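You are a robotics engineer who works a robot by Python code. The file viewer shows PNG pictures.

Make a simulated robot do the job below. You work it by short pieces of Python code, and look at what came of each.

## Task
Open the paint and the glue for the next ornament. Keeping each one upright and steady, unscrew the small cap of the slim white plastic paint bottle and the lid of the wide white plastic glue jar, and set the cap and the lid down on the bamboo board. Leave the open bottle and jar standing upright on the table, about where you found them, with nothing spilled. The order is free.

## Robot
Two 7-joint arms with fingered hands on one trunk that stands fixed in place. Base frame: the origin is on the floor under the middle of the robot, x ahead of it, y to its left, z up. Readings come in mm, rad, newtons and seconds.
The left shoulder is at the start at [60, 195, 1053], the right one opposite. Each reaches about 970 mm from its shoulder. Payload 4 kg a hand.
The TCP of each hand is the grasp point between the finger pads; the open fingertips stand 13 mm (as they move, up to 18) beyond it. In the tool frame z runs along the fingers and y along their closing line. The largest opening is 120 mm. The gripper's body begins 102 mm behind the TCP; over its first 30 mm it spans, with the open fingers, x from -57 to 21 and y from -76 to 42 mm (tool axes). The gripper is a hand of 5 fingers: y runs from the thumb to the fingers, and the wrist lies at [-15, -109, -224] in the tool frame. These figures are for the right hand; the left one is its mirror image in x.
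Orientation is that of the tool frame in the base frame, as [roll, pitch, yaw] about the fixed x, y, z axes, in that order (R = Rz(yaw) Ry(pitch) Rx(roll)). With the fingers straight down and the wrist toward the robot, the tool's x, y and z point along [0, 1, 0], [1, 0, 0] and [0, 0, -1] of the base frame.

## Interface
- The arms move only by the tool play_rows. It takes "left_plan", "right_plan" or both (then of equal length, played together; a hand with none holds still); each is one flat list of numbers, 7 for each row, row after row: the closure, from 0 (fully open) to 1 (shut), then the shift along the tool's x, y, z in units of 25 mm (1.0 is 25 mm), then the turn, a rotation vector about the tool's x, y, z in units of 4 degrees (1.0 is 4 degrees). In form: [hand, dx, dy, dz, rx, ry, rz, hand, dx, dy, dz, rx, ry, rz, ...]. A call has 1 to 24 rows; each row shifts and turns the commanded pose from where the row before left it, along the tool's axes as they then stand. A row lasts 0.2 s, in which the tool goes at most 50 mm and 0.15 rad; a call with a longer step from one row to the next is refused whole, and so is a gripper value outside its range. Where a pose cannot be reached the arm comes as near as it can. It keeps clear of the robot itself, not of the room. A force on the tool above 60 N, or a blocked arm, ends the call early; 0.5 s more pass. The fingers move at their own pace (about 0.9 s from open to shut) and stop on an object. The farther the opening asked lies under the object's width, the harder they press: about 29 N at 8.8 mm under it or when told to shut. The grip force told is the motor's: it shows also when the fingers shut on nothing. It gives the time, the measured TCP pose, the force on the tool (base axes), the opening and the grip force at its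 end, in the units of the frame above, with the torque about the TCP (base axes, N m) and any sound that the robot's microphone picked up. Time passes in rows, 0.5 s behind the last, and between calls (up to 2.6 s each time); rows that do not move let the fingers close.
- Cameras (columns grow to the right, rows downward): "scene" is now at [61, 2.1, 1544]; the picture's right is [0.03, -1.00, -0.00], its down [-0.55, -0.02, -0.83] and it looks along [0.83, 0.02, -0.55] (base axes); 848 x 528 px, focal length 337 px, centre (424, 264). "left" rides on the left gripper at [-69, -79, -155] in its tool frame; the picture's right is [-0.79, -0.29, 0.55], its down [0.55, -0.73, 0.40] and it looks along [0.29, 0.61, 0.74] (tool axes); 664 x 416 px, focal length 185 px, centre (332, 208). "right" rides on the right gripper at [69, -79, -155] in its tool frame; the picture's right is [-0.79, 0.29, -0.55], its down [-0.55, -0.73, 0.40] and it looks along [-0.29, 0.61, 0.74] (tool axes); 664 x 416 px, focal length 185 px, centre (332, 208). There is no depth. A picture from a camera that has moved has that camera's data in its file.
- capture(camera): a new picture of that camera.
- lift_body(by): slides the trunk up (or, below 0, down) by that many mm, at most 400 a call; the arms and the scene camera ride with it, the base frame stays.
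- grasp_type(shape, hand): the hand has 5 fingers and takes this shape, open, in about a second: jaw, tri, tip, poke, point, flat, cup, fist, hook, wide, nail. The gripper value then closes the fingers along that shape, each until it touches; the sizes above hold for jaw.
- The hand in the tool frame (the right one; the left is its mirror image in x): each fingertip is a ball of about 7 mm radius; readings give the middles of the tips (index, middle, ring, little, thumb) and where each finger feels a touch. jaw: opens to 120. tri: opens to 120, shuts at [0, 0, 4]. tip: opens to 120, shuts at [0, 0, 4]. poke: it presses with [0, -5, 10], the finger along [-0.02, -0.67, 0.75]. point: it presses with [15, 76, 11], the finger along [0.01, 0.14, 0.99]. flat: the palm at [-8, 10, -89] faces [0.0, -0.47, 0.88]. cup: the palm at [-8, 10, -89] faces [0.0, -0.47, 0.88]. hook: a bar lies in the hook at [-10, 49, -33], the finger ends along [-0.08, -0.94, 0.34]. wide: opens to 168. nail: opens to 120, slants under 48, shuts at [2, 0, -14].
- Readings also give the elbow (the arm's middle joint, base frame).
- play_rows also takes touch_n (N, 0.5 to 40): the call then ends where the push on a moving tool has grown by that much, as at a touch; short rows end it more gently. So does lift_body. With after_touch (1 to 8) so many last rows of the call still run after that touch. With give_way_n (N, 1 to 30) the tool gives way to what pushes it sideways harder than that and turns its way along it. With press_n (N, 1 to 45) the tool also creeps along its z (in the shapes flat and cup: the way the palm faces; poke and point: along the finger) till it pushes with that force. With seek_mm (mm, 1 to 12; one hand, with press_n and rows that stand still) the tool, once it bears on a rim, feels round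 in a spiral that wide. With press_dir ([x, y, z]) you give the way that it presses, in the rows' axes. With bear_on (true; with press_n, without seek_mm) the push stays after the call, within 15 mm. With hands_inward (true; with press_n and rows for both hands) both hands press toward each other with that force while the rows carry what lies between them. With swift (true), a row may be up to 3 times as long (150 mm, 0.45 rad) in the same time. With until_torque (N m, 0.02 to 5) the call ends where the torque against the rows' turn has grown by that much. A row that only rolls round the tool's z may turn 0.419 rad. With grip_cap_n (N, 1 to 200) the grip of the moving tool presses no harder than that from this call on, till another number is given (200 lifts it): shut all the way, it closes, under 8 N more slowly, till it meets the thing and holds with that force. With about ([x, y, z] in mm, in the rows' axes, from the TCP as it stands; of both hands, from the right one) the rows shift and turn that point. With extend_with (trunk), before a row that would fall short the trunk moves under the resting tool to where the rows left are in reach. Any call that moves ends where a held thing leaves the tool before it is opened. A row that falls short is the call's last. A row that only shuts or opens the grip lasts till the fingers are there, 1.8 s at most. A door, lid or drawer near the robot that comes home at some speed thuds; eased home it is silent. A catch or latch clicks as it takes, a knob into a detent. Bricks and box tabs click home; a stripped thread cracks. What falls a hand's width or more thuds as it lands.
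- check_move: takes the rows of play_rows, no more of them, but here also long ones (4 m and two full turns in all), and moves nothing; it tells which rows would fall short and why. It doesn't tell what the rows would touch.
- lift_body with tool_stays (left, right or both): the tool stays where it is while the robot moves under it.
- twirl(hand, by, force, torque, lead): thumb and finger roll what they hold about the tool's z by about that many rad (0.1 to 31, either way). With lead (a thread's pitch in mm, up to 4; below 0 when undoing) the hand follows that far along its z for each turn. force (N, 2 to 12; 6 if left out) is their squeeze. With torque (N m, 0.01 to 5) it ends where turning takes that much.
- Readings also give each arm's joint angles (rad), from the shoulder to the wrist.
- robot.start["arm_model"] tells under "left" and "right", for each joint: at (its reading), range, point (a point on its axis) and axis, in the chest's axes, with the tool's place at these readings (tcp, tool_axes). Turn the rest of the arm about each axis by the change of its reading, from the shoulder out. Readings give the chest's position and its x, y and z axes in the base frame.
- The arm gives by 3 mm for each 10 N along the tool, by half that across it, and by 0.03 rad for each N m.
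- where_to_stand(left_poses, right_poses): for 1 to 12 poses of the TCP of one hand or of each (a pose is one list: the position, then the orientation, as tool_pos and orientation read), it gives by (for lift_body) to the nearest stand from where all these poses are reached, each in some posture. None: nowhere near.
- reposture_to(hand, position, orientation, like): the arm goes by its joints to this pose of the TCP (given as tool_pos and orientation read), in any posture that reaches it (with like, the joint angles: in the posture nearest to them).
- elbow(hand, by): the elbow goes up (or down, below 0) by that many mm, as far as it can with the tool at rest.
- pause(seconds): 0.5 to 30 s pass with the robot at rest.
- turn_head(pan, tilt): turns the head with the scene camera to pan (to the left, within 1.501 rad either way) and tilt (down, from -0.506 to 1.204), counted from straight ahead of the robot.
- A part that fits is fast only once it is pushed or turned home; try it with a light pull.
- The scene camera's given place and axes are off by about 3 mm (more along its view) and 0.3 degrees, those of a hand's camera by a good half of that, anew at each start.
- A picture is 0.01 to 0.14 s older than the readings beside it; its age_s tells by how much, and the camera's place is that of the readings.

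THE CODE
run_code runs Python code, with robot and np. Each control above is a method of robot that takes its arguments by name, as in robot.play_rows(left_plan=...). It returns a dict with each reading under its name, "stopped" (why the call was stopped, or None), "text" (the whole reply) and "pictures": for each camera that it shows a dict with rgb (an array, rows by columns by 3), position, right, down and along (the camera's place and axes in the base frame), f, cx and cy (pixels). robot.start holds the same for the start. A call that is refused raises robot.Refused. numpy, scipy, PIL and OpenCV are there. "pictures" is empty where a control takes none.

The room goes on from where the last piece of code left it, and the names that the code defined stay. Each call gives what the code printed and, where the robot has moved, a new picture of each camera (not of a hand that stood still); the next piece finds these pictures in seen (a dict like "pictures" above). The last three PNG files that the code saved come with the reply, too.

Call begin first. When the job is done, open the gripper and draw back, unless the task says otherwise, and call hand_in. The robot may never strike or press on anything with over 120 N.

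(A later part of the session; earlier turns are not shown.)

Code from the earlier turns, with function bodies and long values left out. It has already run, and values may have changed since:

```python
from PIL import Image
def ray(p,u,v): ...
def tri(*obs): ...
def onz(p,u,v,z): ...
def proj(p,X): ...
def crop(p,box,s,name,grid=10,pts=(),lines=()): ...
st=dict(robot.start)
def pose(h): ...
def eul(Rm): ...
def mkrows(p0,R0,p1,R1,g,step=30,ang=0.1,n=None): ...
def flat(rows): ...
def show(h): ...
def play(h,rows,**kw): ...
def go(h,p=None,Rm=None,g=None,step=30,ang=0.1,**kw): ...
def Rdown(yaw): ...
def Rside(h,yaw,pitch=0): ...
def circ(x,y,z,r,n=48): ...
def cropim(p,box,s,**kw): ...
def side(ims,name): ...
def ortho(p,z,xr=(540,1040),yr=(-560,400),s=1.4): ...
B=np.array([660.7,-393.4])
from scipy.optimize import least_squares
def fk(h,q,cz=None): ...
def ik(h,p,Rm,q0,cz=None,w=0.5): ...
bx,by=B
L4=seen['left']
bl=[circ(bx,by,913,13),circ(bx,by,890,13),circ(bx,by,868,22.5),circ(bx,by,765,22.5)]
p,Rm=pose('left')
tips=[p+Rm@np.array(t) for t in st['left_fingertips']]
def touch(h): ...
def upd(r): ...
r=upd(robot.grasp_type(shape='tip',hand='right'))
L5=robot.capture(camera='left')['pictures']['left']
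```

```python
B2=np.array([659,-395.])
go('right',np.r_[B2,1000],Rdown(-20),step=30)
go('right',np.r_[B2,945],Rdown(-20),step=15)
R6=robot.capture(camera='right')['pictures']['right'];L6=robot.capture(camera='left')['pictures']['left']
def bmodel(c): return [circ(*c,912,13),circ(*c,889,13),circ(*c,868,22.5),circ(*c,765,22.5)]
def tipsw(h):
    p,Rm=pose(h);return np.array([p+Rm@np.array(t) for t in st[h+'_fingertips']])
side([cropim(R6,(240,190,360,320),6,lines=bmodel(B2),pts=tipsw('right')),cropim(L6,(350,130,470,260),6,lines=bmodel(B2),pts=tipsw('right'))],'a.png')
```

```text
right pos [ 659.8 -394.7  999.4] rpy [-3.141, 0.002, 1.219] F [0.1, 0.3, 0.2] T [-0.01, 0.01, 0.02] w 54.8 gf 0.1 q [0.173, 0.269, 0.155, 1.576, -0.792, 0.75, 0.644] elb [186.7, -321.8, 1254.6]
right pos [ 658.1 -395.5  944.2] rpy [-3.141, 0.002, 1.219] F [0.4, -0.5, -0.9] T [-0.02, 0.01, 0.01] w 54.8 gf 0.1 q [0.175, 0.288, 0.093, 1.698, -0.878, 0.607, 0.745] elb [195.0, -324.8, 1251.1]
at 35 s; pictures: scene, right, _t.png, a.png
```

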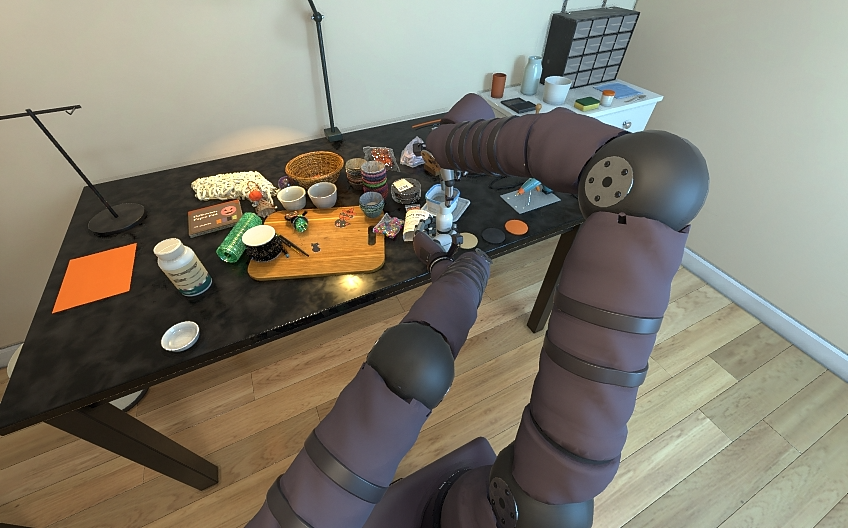

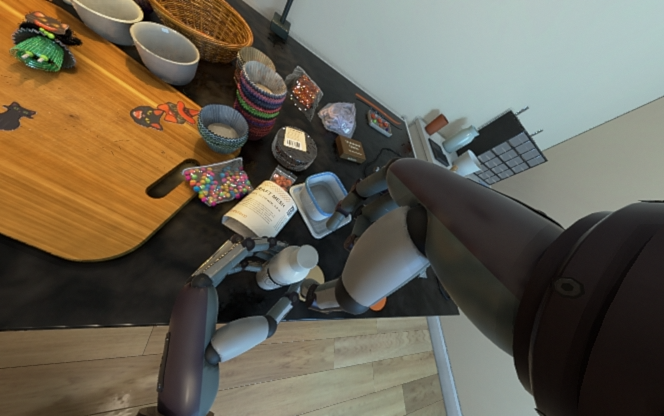

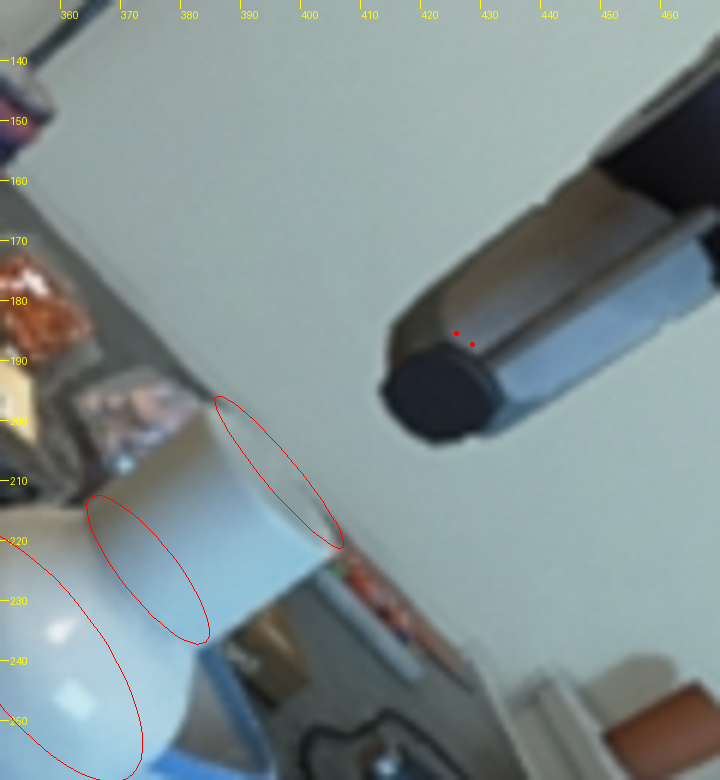

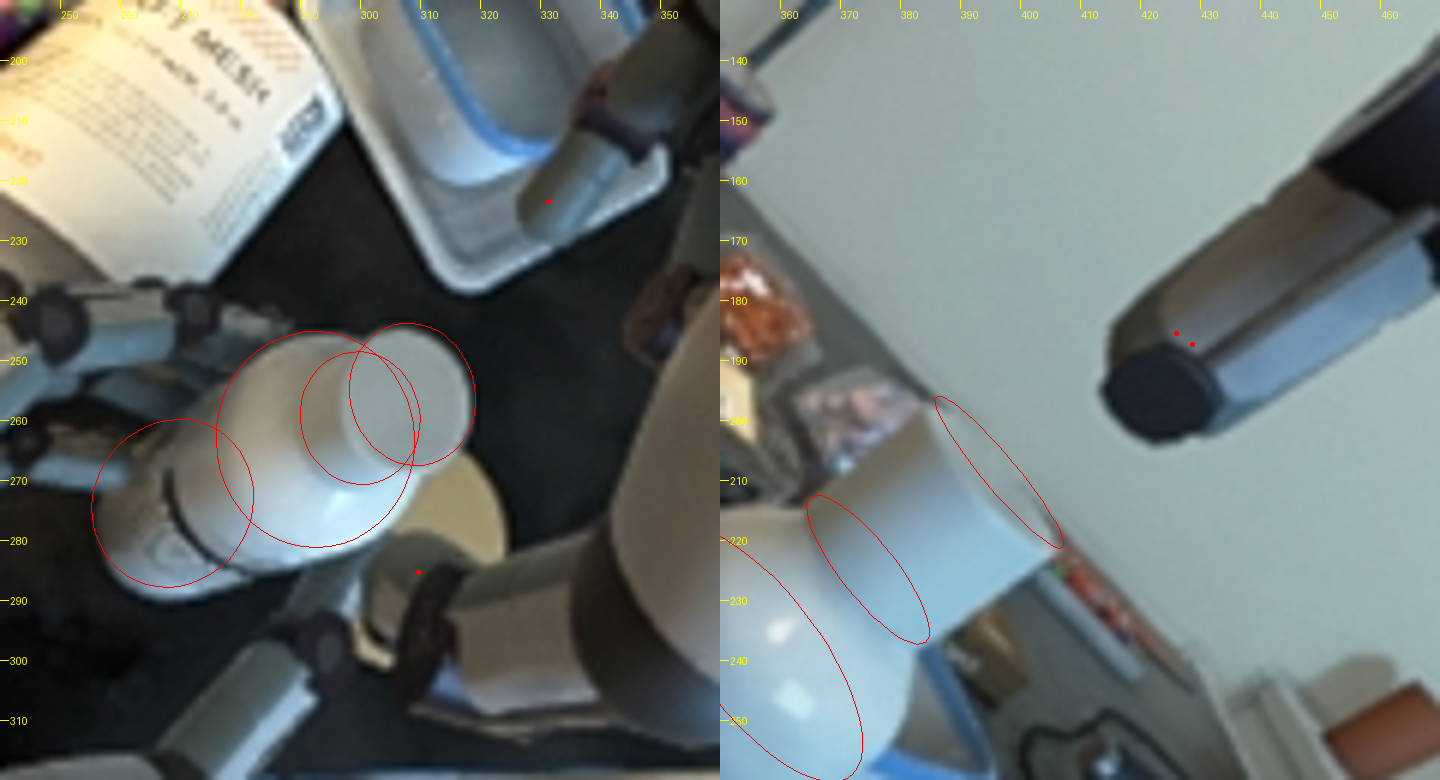

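```python
B2=np.array([658.3,-395.])
go('right',np.r_[B2,930],Rdown(-45),step=15)
go('right',np.r_[B2,906],Rdown(-45),step=6,touch_n=3)
r=play('right',[[1,0,0,0,0,0,0]]*3,grip_cap_n=4);show('right');touch('right');show('left');touch('left')
R6=robot.capture(camera='right')['pictures']['right'];L6=robot.capture(camera='left')['pictures']['left']
side([cropim(R6,(260,200,380,320),6,lines=bmodel(B2),pts=tipsw('right')),cropim(L6,(330,150,450,270),6,lines=bmodel(B2),pts=tipsw('right'))],'a.png')
```

```text
right pos [ 658.6 -396.   929.8] rpy [-3.14, -0.001, 0.785] F [-0.6, 0.6, -0.4] T [-0.01, -0.01, 0.0] w 54.8 gf 0.1 q [0.01, 0.346, -0.052, 1.717, -1.103, 0.794, 1.349] elb [216.1, -307.6, 1249.8]
right pos [ 659.3 -395.3  906.6] rpy [-3.14, 0.0, 0.787] F [0.5, 0.4, 0.0] T [0.01, -0.03, -0.03] w 54.8 gf 0.0 q [0.01, 0.368, -0.075, 1.754, -1.148, 0.747, 1.408] elb [220.9, -307.7, 1247.5]
right pos [ 659.5 -395.4  906.7] rpy [-3.14, 0.0, 0.787] F [0.6, -0.2, 0.5] T [-0.04, -0.01, 0.02] w 21.4 gf 2.7 q [0.01, 0.368, -0.075, 1.754, -1.15, 0.747, 1.408] elb [220.9, -307.7, 1247.5]
right tips [[0.6, 15.6, 5.0], [-7.6, -7.2, -62.0], [-24.4, -8.7, -72.3], [-37.0, -9.7, -78.1], [0.0, -21.4, 4.3]] touch [[-0.8, 12.6, 5.3], None, None, None, [-1.1, -15.3, 4.2]] meanF [0.3, -0.27, 0.01]
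left pos [ 661.8 -394.8  843.4] rpy [-3.134, 1.39, 2.274] F [-0.2, -0.9, 1.8] T [0.01, -0.01, -0.01] w 32.0 gf 19.2 q [-1.173, 1.449, -0.494, 1.045, 1.395, -0.658, 0.632] elb [213.9, -98.9, 1072.9]
left tips [[-5.9, 19.7, 4.7], [10.7, 22.4, 4.5], [27.4, 21.8, 0.0], [42.3, 18.3, -14.7], [1.2, -29.2, 4.2]] touch [[-6.2, 15.7, 3.4], [10.6, 18.0, 3.0], [26.7, 16.2, 0.1], None, [0.6, -24.0, 4.4]] meanF [-0.07, -0.17, 0.8]
at 41 s; pictures: scene, right, _t.png, a.png
```

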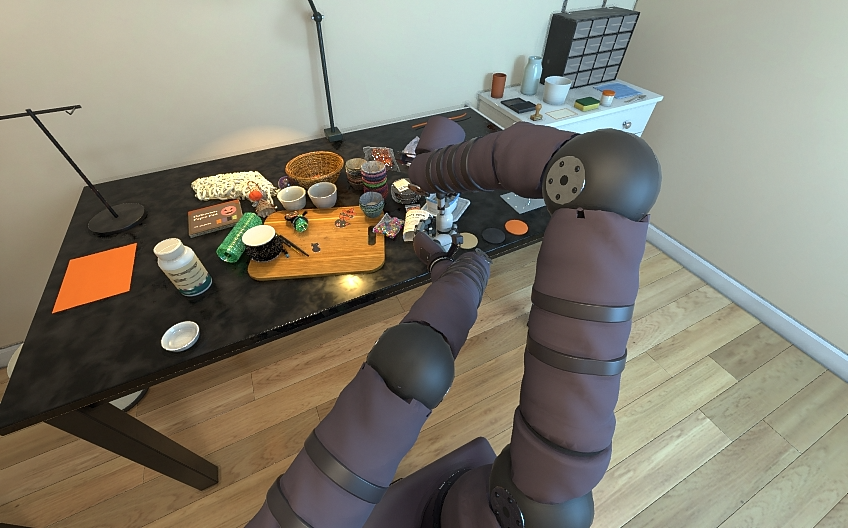

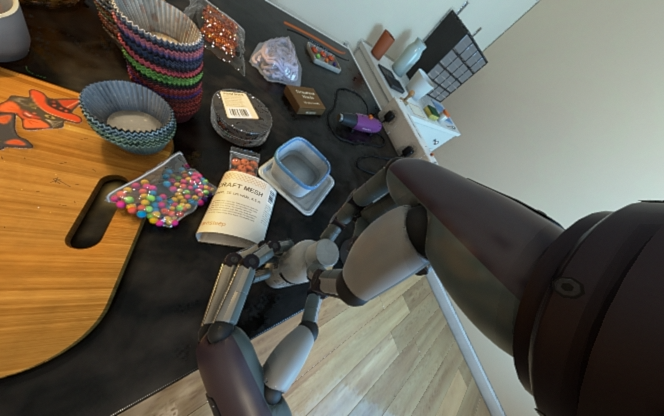

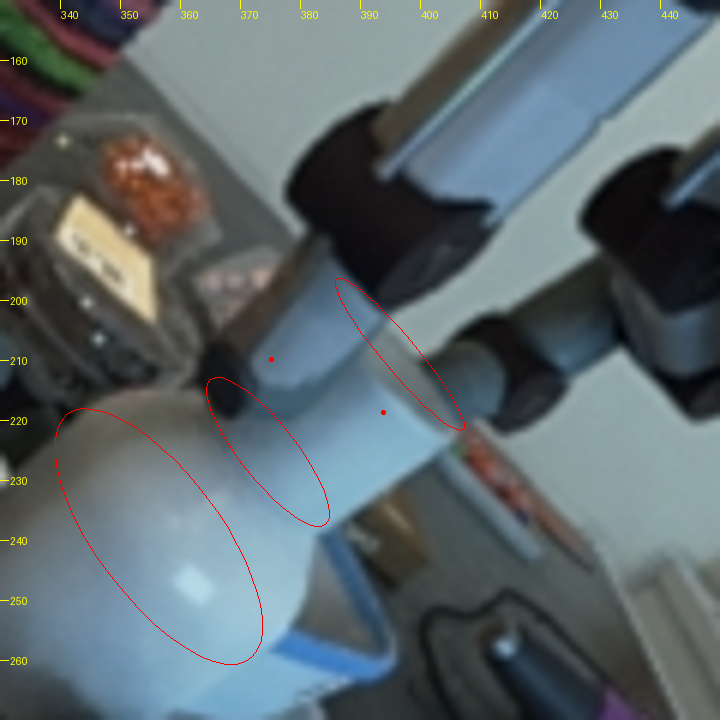

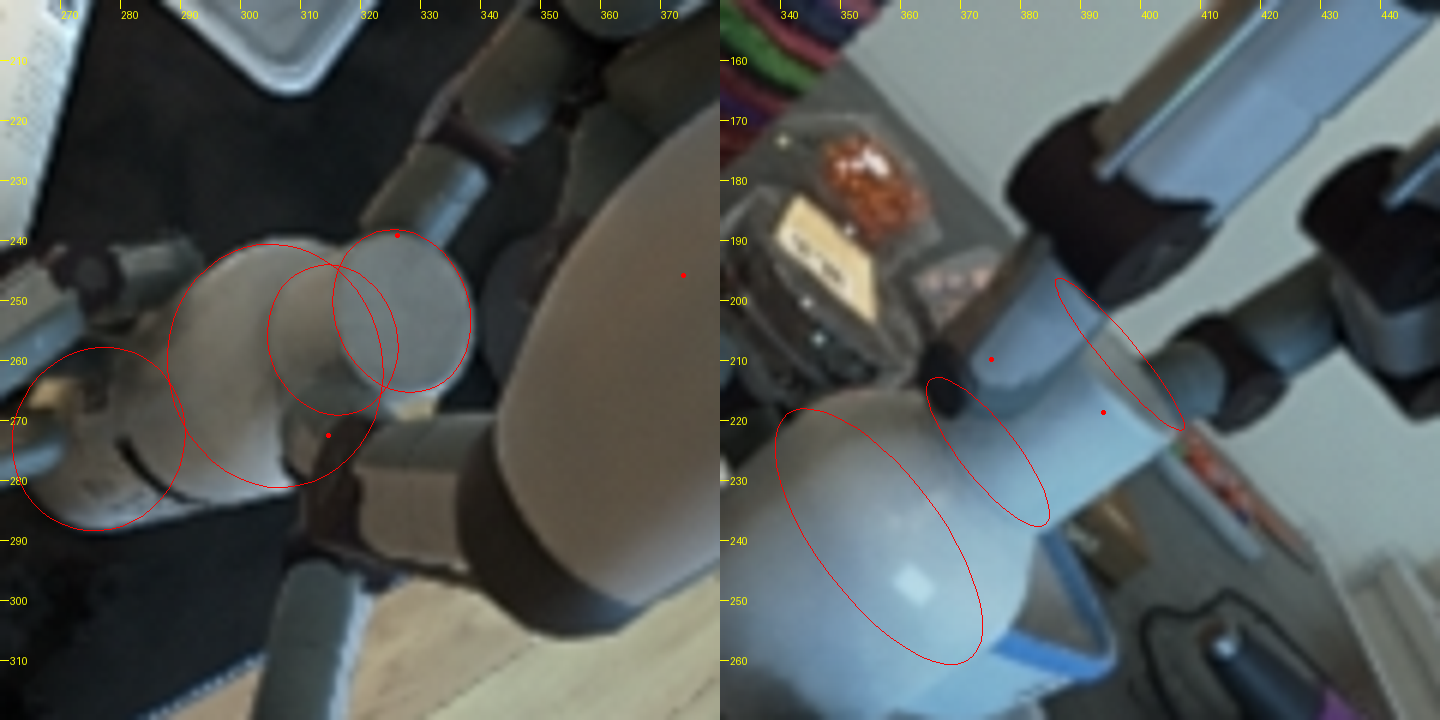

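```python
def brief():
    for h in('left','right'):
        print(' ',h[0],st[h+'_tool_pos'],'yaw',round(np.degrees(st[h+'_orientation'][2]),1),'F',st.get(h+'_mean force',st[h+'_ft_force']),'T',st[h+'_wrist_torque'],'w',st[h+'_grip_width'],st[h+'_grip_force'])
play('right',[[1,0,0,0,0,0,0]]*3,grip_cap_n=10);brief()
play('right',[[1,0,0,0,0,0,0]]*3,grip_cap_n=20);brief();touch('right')
for i in range(4):
    r=play('right',[[1,0,0,0,0,0,-0.6]]*2+[[1,0,0,0,0,0,0]]*2,about=[-0.5,-1.4,0]);brief();touch('right')
    if abs(st['right_wrist_torque'][2])>0.6:break
print(r['text'])
```

```text
l [661.7, -394.8, 843.4] yaw 130.3 F [-0.86, -0.3, 0.9] T [0.01, -0.04, 0.0] w 32.4 20.0
  r [659.5, -395.4, 906.7] yaw 45.1 F [0.72, -0.14, 0.08] T [0.0, -0.02, -0.02] w 20.1 7.9
  l [661.5, -395.0, 843.4] yaw 130.0 F [-1.41, -0.31, 1.42] T [0.06, -0.03, 0.0] w 31.7 20.0
  r [659.7, -395.1, 906.5] yaw 45.1 F [1.16, 0.2, -0.15] T [-0.02, -0.01, 0.03] w 17.8 19.5
right tips [[-0.2, 15.0, 3.8], [-8.1, -5.3, -69.9], [-25.1, -6.9, -77.2], [-37.7, -7.3, -83.8], [0.1, -20.0, 3.7]] touch [[-1.9, 10.6, 4.8], None, None, None, [-0.5, -14.9, 3.0]] meanF [1.16, 0.2, -0.15]
  l [664.9, -394.3, 843.7] yaw 129.9 F [-1.06, 0.52, 0.95] T [-0.01, -0.02, 0.21] w 31.9 20.2
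  r [659.4, -395.0, 906.4] yaw 49.6 F [0.5, -0.65, 0.14] T [-0.01, 0.01, -0.24] w 20.5 19.7
right tips [[6.5, 13.4, 4.7], [-8.1, -5.3, -69.9], [-25.1, -6.9, -77.2], [-37.7, -7.3, -83.8], [4.1, -18.4, 3.8]] touch [[7.8, 11.0, 5.4], None, None, None, [3.3, -14.6, 4.6]] meanF [0.5, -0.65, 0.14]
  l [662.9, -394.2, 842.7] yaw 130.6 F [1.8, 1.62, 1.04] T [0.04, 0.03, 0.21] w 31.8 19.9
  r [659.0, -394.7, 906.8] yaw 54.6 F [-1.26, -2.08, -0.19] T [-0.06, -0.04, -0.21] w 20.6 20.2
right tips [[7.5, 13.6, 5.3], [-8.1, -5.3, -69.9], [-25.1, -6.9, -77.2], [-37.7, -7.3, -83.8], [3.7, -19.8, 4.0]] touch [[7.4, 10.2, 4.0], None, None, None, [3.9, -14.3, 4.2]] meanF [-1.26, -2.08, -0.19]
  l [663.0, -393.9, 842.7] yaw 130.7 F [1.92, 2.48, 1.66] T [0.01, 0.06, 0.2] w 31.5 20.2
  r [659.7, -394.5, 906.8] yaw 58.8 F [-1.46, -1.54, 0.16] T [0.01, 0.08, -0.2] w 20.8 20.1
right tips [[6.3, 13.5, 5.7], [-8.1, -5.3, -69.9], [-25.1, -6.9, -77.2], [-37.7, -7.3, -83.8], [6.0, -20.1, 4.1]] touch [[6.9, 10.0, 4.7], None, None, None, [6.3, -14.6, 4.0]] meanF [-1.46, -1.54, 0.16]
  l [662.7, -394.0, 842.9] yaw 130.7 F [1.13, 3.12, 1.9] T [0.01, 0.04, 0.19] w 31.3 20.2
  r [660.2, -394.6, 907.8] yaw 64.1 F [-0.9, -1.76, 0.77] T [-0.04, -0.01, -0.19] w 20.2 19.9
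right tips [[5.5, 14.3, 5.2], [-8.1, -5.3, -69.9], [-25.1, -6.9, -77.2], [-37.7, -7.3, -83.8], [6.3, -20.2, 3.2]] touch [[5.9, 9.9, 4.9], None, None, None, [6.6, -14.7, 3.9]] meanF [-0.9, -1.76, 0.77]
t: 46.9
left_tool_pos: [662.7, -394.0, 842.9]
left_orientation: [-3.134, 1.391, 2.282]
left_ft_force: [1.3, 3.1, 1.3]
left_mean force: [1.13, 3.12, 1.9]
left_wrist_torque: [0.01, 0.04, 0.19]
left_grip_width: 31.3
left_grip_force: 20.2
left_shape: jaw
left_fingertips: [[-5.9, 19.7, 4.7], [10.0, 20.5, 4.2], [27.0, 21.2, 0.3], [42.3, 18.3, -14.7], [-1.3, -28.6, 4.4]]
left_touch: [[-6.3, 15.9, 3.3], [10.0, 16.4, 2.5], [27.2, 16.0, -0.3], -, [-0.3, -23.9, 3.1]]
left_joint angles: [-1.171, 1.447, -0.492, 1.047, 1.401, -0.663, 0.628]
left_elbow: [214.7, -98.0, 1072.6]
right_tool_pos: [660.2, -394.6, 907.8]
right_orientation: [3.141, 0.003, 1.119]
right_ft_force: [-1.5, -2.2, 1.1]
right_mean force: [-0.9, -1.76, 0.77]
right_wrist_torque: [-0.04, -0.01, -0.19]
right_grip_width: 20.2
right_grip_force: 19.9
right_shape: tip
right_fingertips: [[5.5, 14.3, 5.2], [-8.1, -5.3, -69.9], [-25.1, -6.9, -77.2], [-37.7, -7.3, -83.8], [6.3, -20.2, 3.2]]
right_touch: [[5.9, 9.9, 4.9], -, -, -, [6.6, -14.7, 3.9]]
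right_joint angles: [0.117, 0.325, -0.003, 1.775, -1.044, 0.553, 1.007]
right_elbow: [209.5, -322.0, 1248.6]
right joints allow a turn about the tool's z of: [1.396, -2.094]
trunk travel left (down, up): [-375.0, 215.0]
chest position: [1.3, -1.8, 953.3]
chest axes: [[1.0, 0.0, -0.0018], [0.0, 1.0, 0.0019], [0.0018, -0.0019, 1.0]]
head pan, tilt: [-0.452, 0.798]
at 47 s; pictures: scene, right
```

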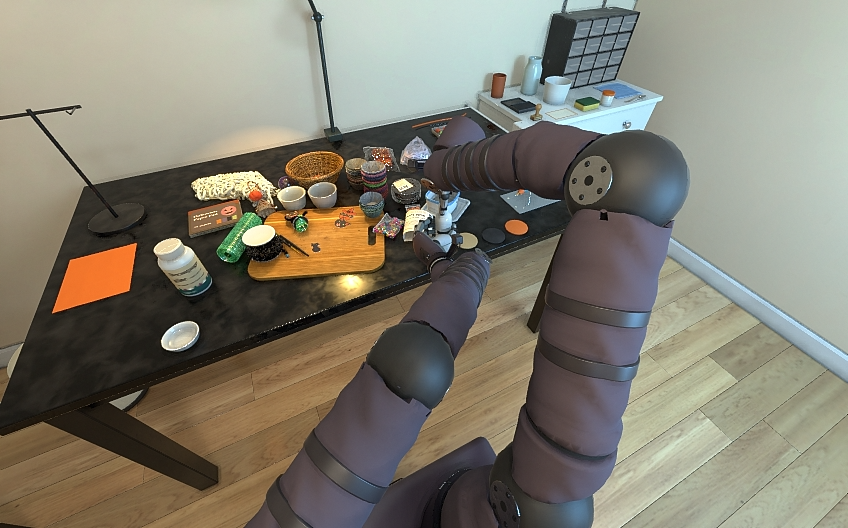

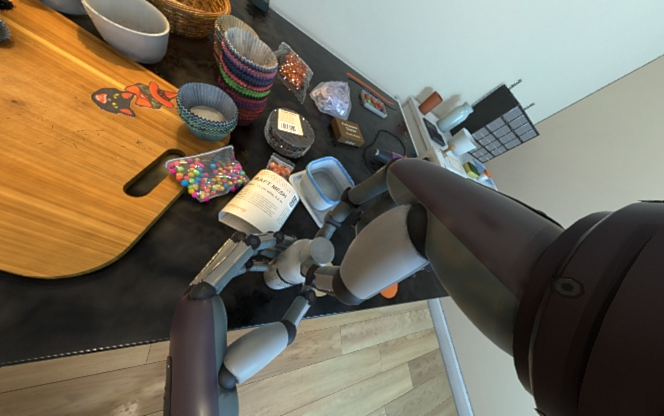

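```python
R7=seen['right'];L7=robot.capture(camera='left')['pictures']['left']
side([cropim(R7,(250,200,370,320),6,lines=bmodel(B2),pts=tipsw('right')),cropim(L7,(260,170,430,340),4.3,lines=bmodel(B2),pts=tipsw('right'))],'a.png')
side([cropim(R6,(250,200,370,320),6),cropim(R7,(250,200,370,320),6)],'b.png')
side([cropim(L6,(260,170,430,340),4.3),cropim(L7,(260,170,430,340),4.3)],'c.png')
Image.open('a.png').save('a.png');Image.open('b.png').save('b.png');Image.open('c.png').save('c.png')
```

```text
at 47 s; pictures: a.png, b.png, c.png
```

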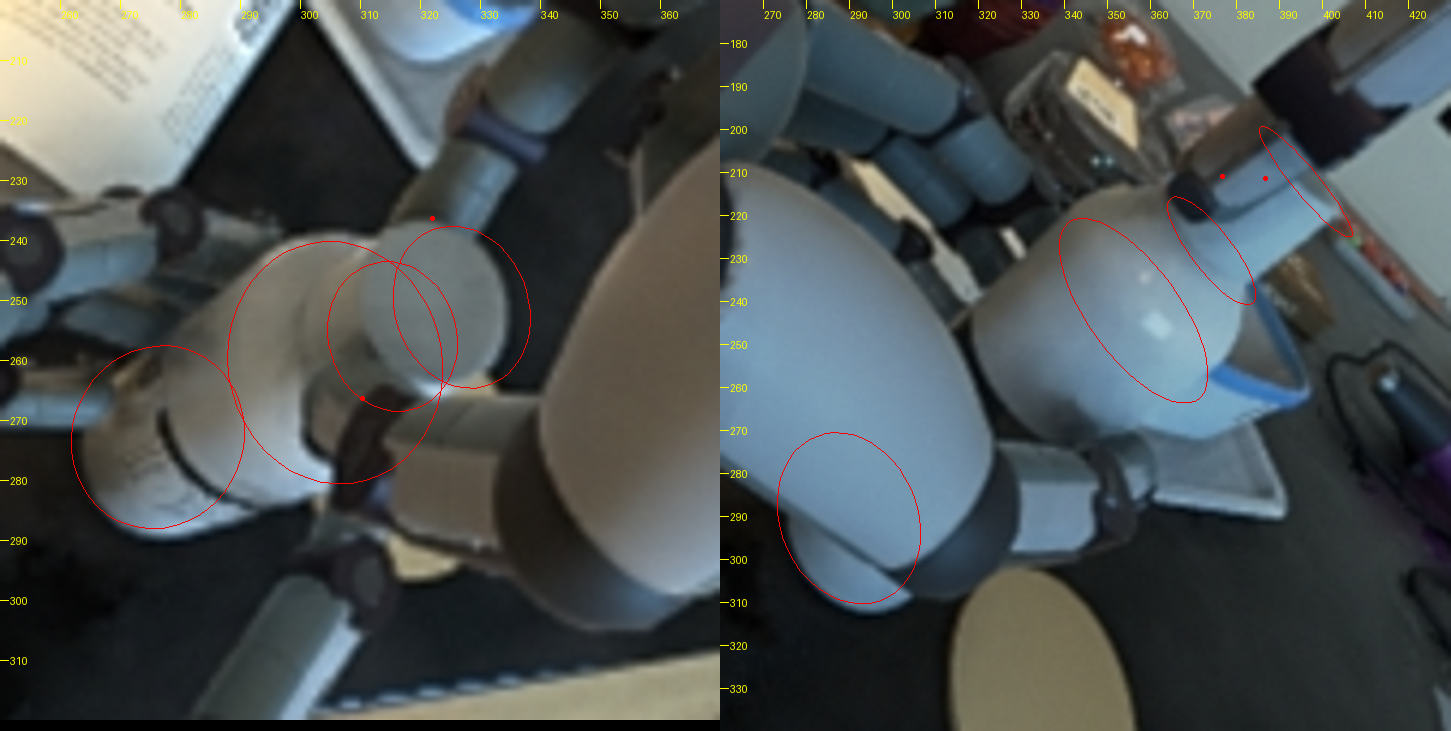

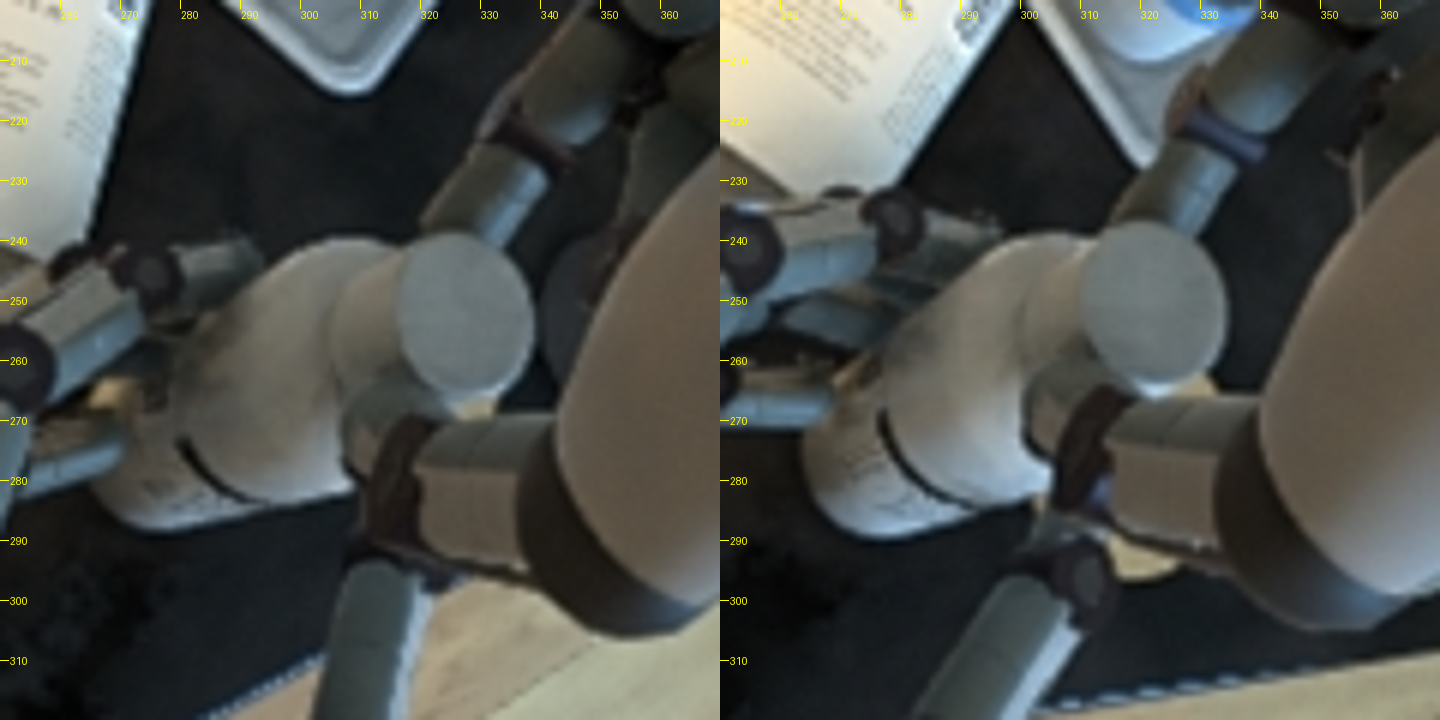

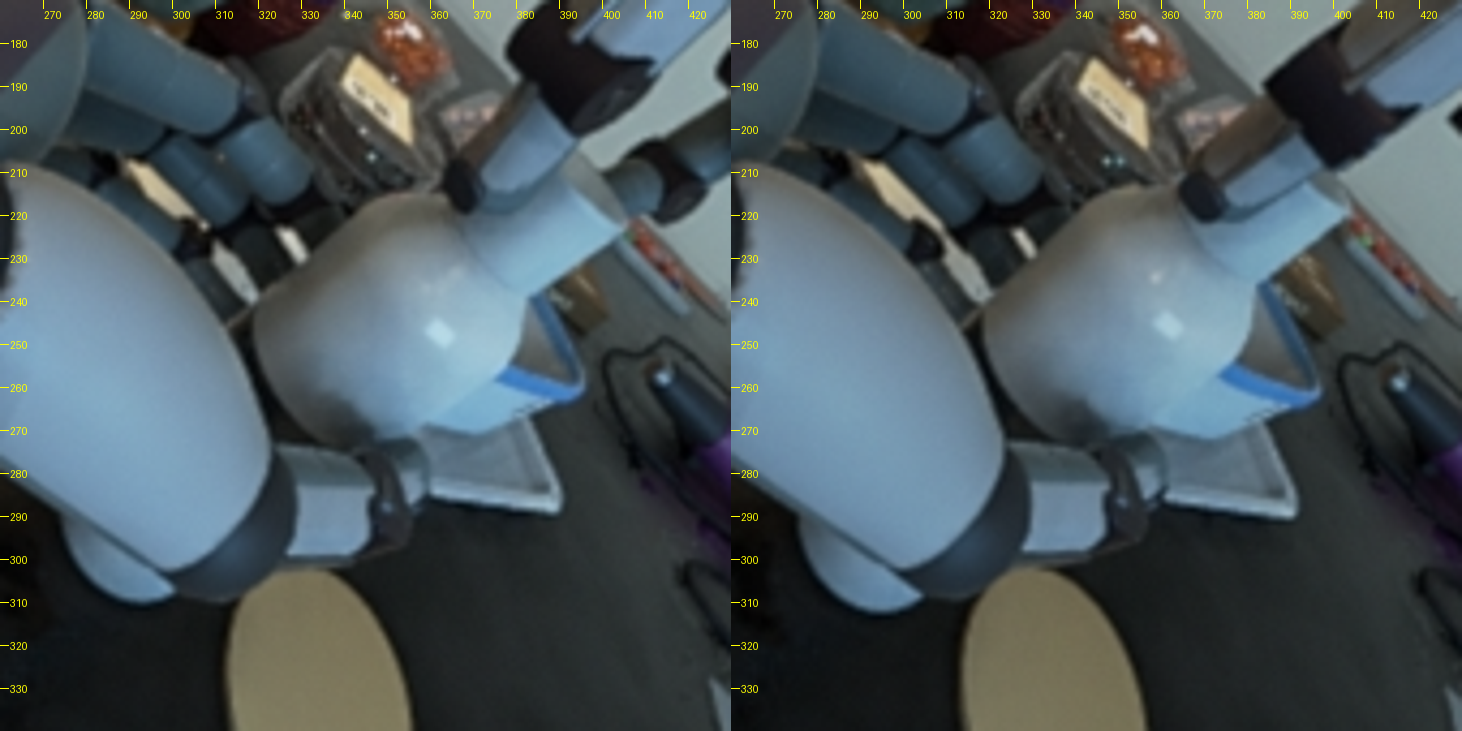

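```python
play('right',[[1,-0.06,0,0,0,0,0]]*2+[[1,0,0,0,0,0,0]]*2);brief();touch('right')
for i in range(5):
    t=np.array([st['right_touch'][0],st['right_touch'][4]]).mean(0)
    r=play('right',[[1,0,0,0,0,0,-0.8]]*2+[[1,0,0,0,0,0,0]]*2,about=[float(t[0]),float(t[1]),0]);brief();touch('right')
    if abs(st['right_wrist_torque'][2])>0.6 or np.linalg.norm(st['left_mean force'])>8:break
R8=robot.capture(camera='right')['pictures']['right'];L8=robot.capture(camera='left')['pictures']['left']
side([cropim(R8,(250,200,370,320),6,lines=bmodel(B2),pts=tipsw('right')),cropim(L8,(260,170,430,340),4.3,lines=bmodel(B2),pts=tipsw('right'))],'a.png')
```

```text
l [662.2, -393.5, 844.2] yaw 131.2 F [0.76, 0.99, 2.16] T [0.03, 0.09, 0.19] w 31.1 20.3
  r [658.4, -397.8, 906.9] yaw 64.2 F [-0.42, -1.1, 0.24] T [-0.04, 0.02, -0.17] w 20.2 19.8
right tips [[5.5, 14.3, 5.2], [-8.1, -5.3, -69.9], [-25.1, -6.9, -77.2], [-37.7, -7.3, -83.8], [8.0, -19.9, 3.7]] touch [[5.6, 10.2, 5.6], None, None, None, [7.8, -15.2, 4.1]] meanF [-0.42, -1.1, 0.24]
  l [662.3, -393.7, 844.0] yaw 130.2 F [0.32, -0.45, 2.39] T [0.05, 0.09, 0.16] w 31.0 19.6
  r [657.9, -397.0, 906.0] yaw 70.5 F [-0.79, 0.05, -0.12] T [0.0, -0.03, -0.14] w 18.3 19.7
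right tips [[0.3, 14.1, 4.9], [-7.6, -4.4, -71.3], [-25.4, -6.2, -78.5], [-37.7, -7.3, -83.8], [7.1, -19.2, 3.4]] touch [[2.3, 9.9, 4.5], None, None, None, [5.9, -14.5, 3.5]] meanF [-0.79, 0.05, -0.12]
  l [662.6, -393.5, 843.9] yaw 130.5 F [0.84, -1.24, 2.81] T [0.05, 0.05, 0.21] w 31.1 20.1
  r [660.6, -397.1, 905.9] yaw 76.7 F [-0.93, 0.83, -0.05] T [-0.03, 0.01, -0.28] w 17.5 20.1
right tips [[0.6, 13.9, 5.6], [-7.6, -4.4, -71.3], [-25.4, -6.2, -78.5], [-37.7, -7.3, -83.8], [7.1, -19.2, 3.4]] touch [[1.1, 10.7, 5.3], None, None, None, [4.6, -14.5, 3.5]] meanF [-0.93, 0.83, -0.05]
STOPPED stopped in row 4 (right hand): the held thing left the tool; the commanded pose is now the measured one
  l [662.9, -399.2, 843.4] yaw 127.8 F [3.61, -7.04, 2.63] T [0.22, 0.06, 0.0] w 30.6 19.8
  r [660.3, -393.3, 909.2] yaw 84.1 F [-2.43, 5.56, 0.82] T [0.02, 0.01, 0.04] w 0.0 19.4
right tips [[1.8, -1.7, 1.6], [-7.9, -7.5, -61.1], [-23.5, -9.9, -72.5], [-37.3, -10.1, -78.2], [-4.9, -8.3, 3.5]] touch None meanF [-2.43, 5.56, 0.82]
at 52 s; pictures: scene, right, left, _t.png, a.png
```

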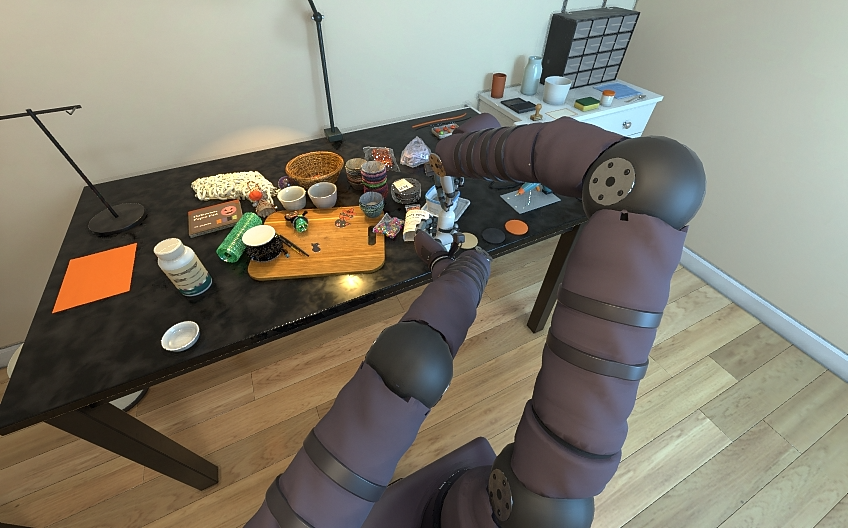

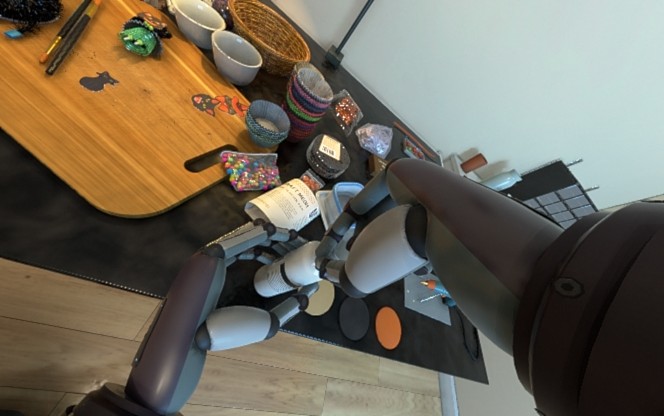

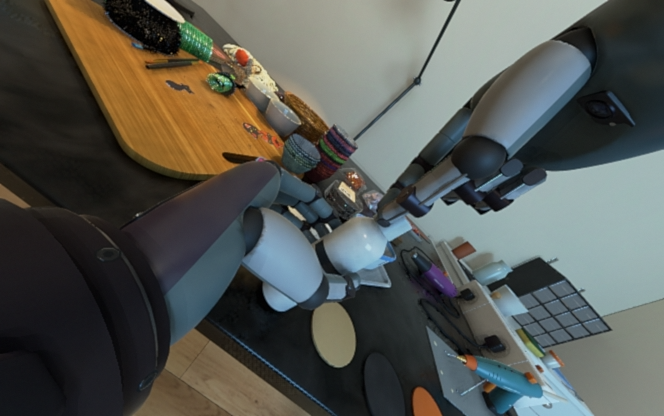

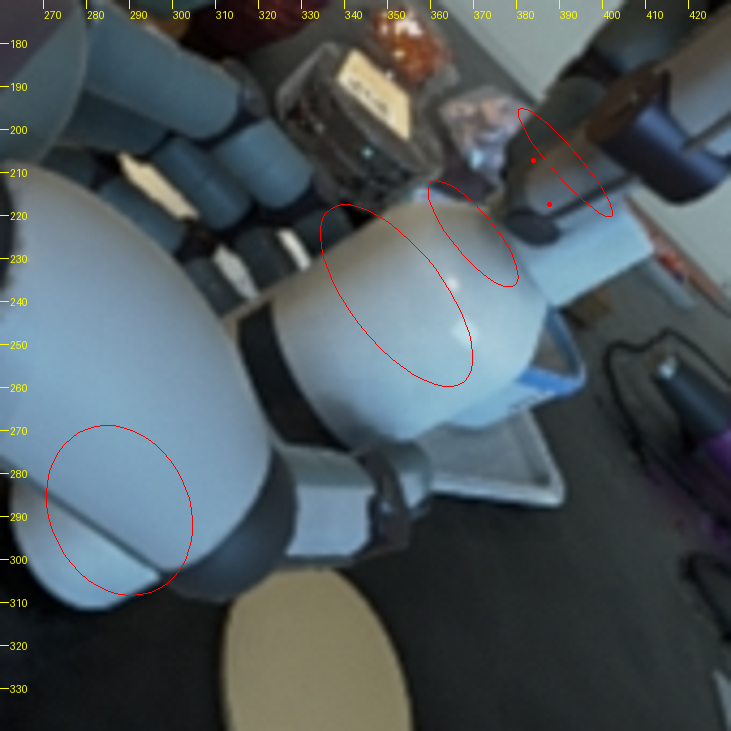

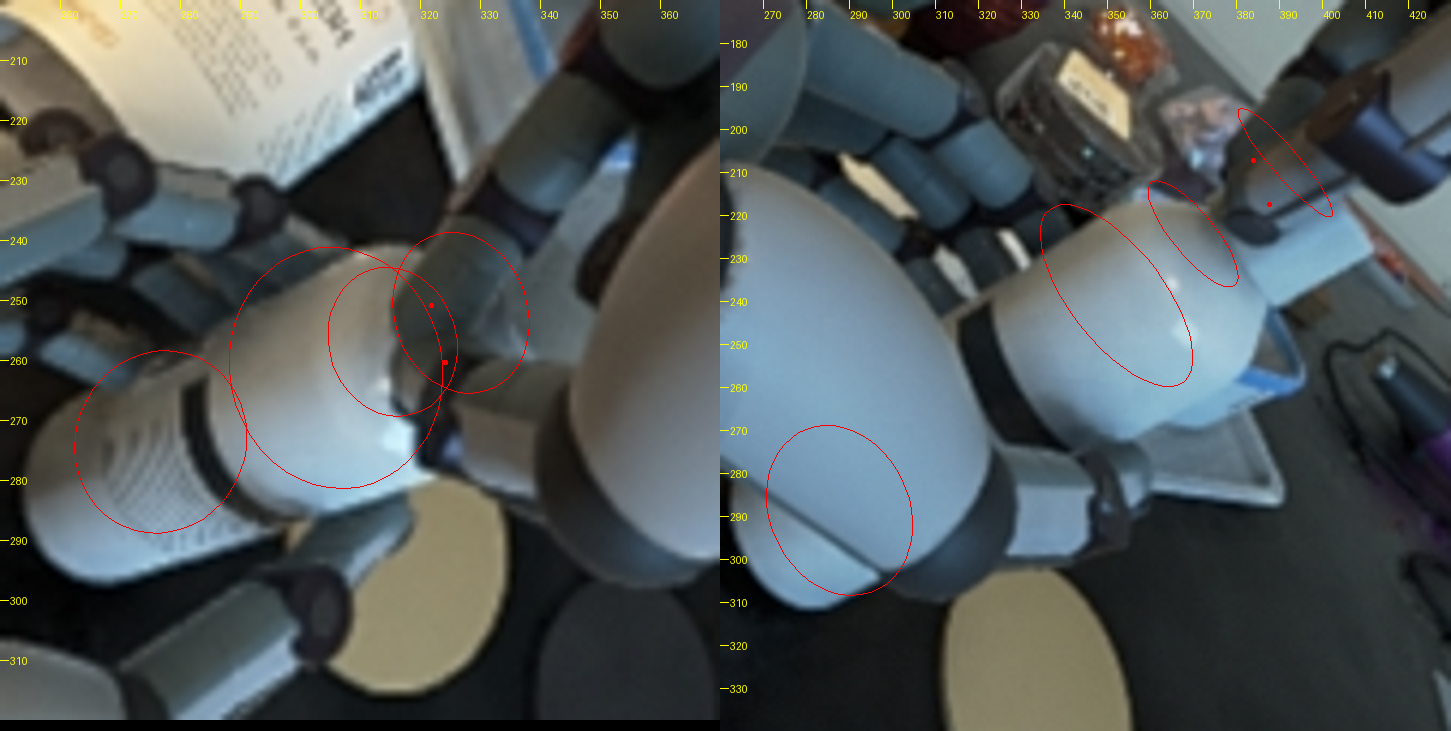

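```python
play('right',[[1,0.15,0,0,0,0,0]]*3+[[1,0.05,0,-0.4,0,0,0]]*5);brief()
play('right',[[0.4,0,0,-0.3,0,0,0]]*3);brief();touch('left')
R8=robot.capture(camera='right')['pictures']['right'];L8=robot.capture(camera='left')['pictures']['left']
side([cropim(R8,(240,210,360,330),6,lines=bmodel(B2)),cropim(L8,(260,170,430,340),4.3,lines=bmodel(B2))],'a.png')
```

```text
l [662.2, -397.9, 843.8] yaw 128.5 F [-0.2, 0.9, 1.3] T [0.13, 0.01, 0.01] w 30.5 20.1
  r [660.5, -375.9, 958.7] yaw 84.0 F [-0.3, -0.3, 0.0] T [0.0, -0.01, -0.01] w 0.0 19.6
  l [662.2, -398.0, 843.6] yaw 129.0 F [-1.7, 1.1, 1.3] T [0.06, 0.08, -0.01] w 31.0 19.8
  r [661.0, -375.5, 980.6] yaw 84.0 F [-0.2, -0.3, -0.3] T [-0.02, 0.02, -0.01] w 72.0 0.1
left tips [[-6.6, 19.9, 3.4], [11.1, 20.6, 3.5], [28.0, 21.8, -0.3], [42.1, 18.4, -16.2], [-0.9, -28.9, 3.4]] touch [[-6.4, 16.5, 2.8], [11.4, 15.9, 2.7], [27.9, 16.8, -2.1], [42.8, 13.8, -13.3], [0.0, -24.9, 2.6]] meanF None
at 55 s; pictures: scene, right, _t.png, a.png
```

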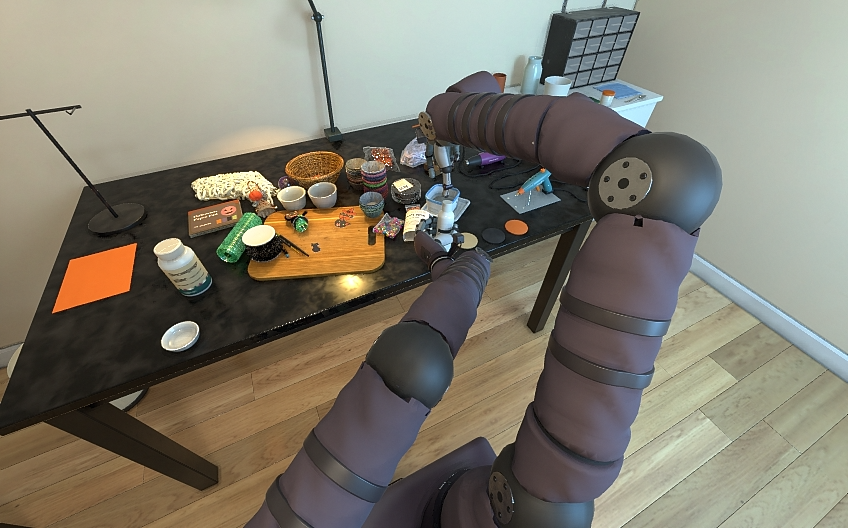

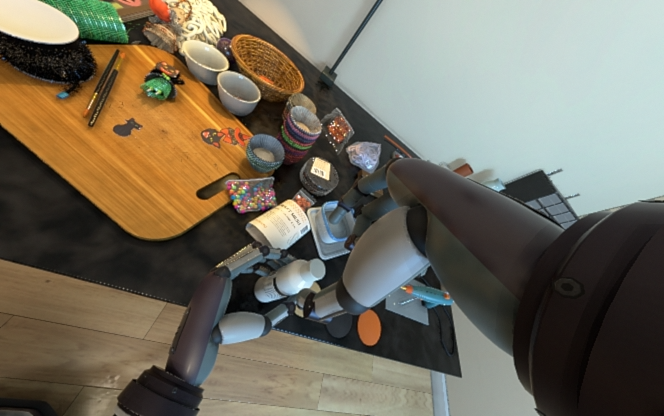

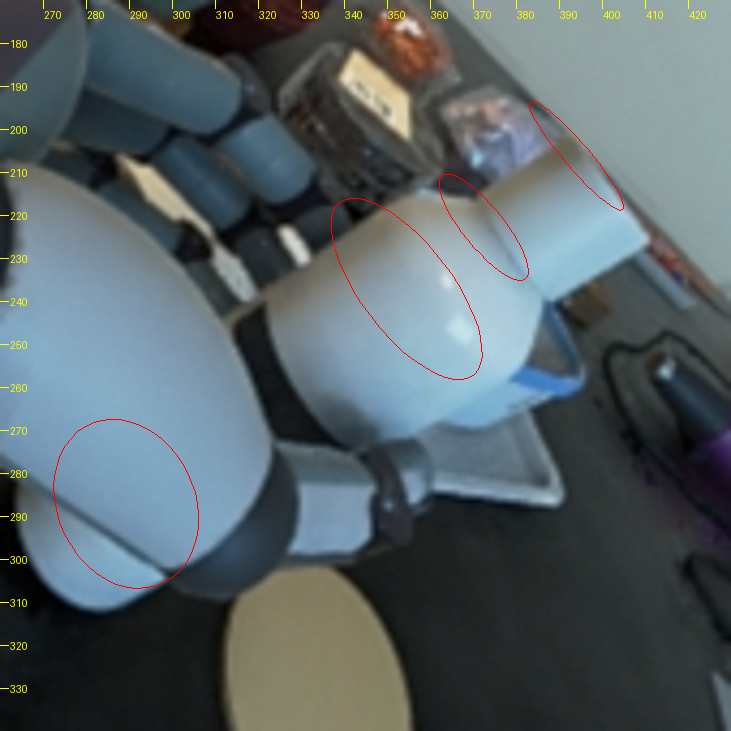

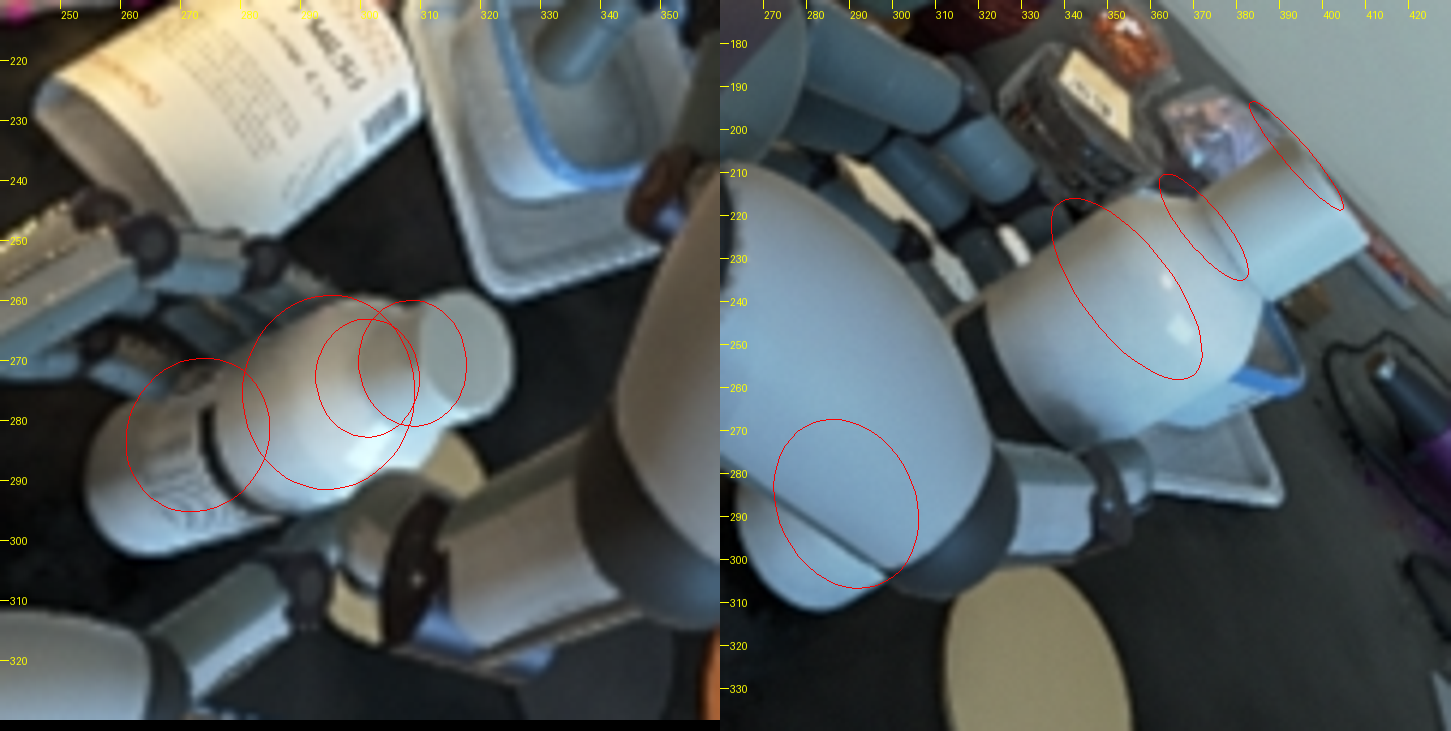

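```python
def circ3(c,ax,r,n=48):
    ax=np.array(ax,float)/np.linalg.norm(ax);u=np.cross(ax,[1,0,0]);u/=np.linalg.norm(u);v=np.cross(ax,u)
    return [np.array(c)+r*(np.cos(a)*u+np.sin(a)*v) for a in np.linspace(0,2*np.pi,n)]
BP=[(0,13),(23,13),(44,22),(146,22)]
def model3(top,ax,prof=BP): 
    ax=np.array(ax,float)/np.linalg.norm(ax)
    return [circ3(np.array(top)-d*ax,ax,r) for d,r in prof]
print(tri((R8,318,269.5),(L8,402,213.8)))
from scipy.spatial import ConvexHull
def hulld(p,rings,pts):
    q=np.array([proj(p,X) for r in rings for X in r]);H=ConvexHull(q)
    return (np.array(pts)@H.equations[:,:2].T+H.equations[:,2]).max(1)
def fitaxis(obs,x0,prof=BP):
    # obs: (pic, part indices, outline points)
    def f(x):
        m=model3(x[:3],[x[3],x[4],1],prof)
        return np.concatenate([hulld(p,[m[i] for i in idx],pts) for p,idx,pts in obs])
    s=least_squares(f,x0,x_scale=[1,1,1,.01,.01],diff_step=None);print('fit',s.x,'tilt',np.degrees(np.arctan(np.hypot(*s.x[3:5]))),'rms',np.sqrt(np.mean(s.fun**2)));return s.x
r_=lambda x,y:(240+x/6,210+y/6); l_=lambda x,y:(260+x/4.3,170+y/4.3)
obs=[(R8,(0,1),[r_(470,292),r_(514,357),r_(475,421),r_(505,315),r_(505,400)]),
     (R8,(2,3),[r_(86,478),r_(110,415),r_(100,528),r_(150,555),r_(240,535),r_(340,508),r_(250,340),r_(300,312)]),
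     (L8,(0,1),[l_(500,182),l_(560,146),l_(575,142),l_(648,240),l_(600,270),l_(560,294)]),
     (L8,(2,3),[l_(240,308),l_(300,272),l_(380,212),l_(420,425),l_(18,510),l_(45,580),l_(105,610)])]
x=fitaxis(obs,[667,-407,911,0.1,-0.15])
m=model3(x[:3],[x[3],x[4],1])
side([cropim(R8,(240,210,360,330),6,lines=m),cropim(L8,(260,170,430,340),4.3,lines=m)],'a.png')
ax=np.array([x[3],x[4],1]);ax/=np.linalg.norm(ax)
p,Rm=pose('left');print('axis in tool',Rm.T@ax,'base centre',x[:3]-146*ax, 'in tool',Rm.T@(x[:3]-70*ax-p))
```

```text
(array([ 664.1, -407.3,  911.1]), [0.4, 0.4])
fit [ 666.16 -407.88  910.8     0.16   -0.15] tilt 12.287517341072975 rms 0.8429276740004976
axis in tool [-1.    0.03  0.02] base centre [ 643.7  -386.41  768.14] in tool [ 2.05 -4.98 -4.36]
at 55 s; pictures: _t.png, a.png
```

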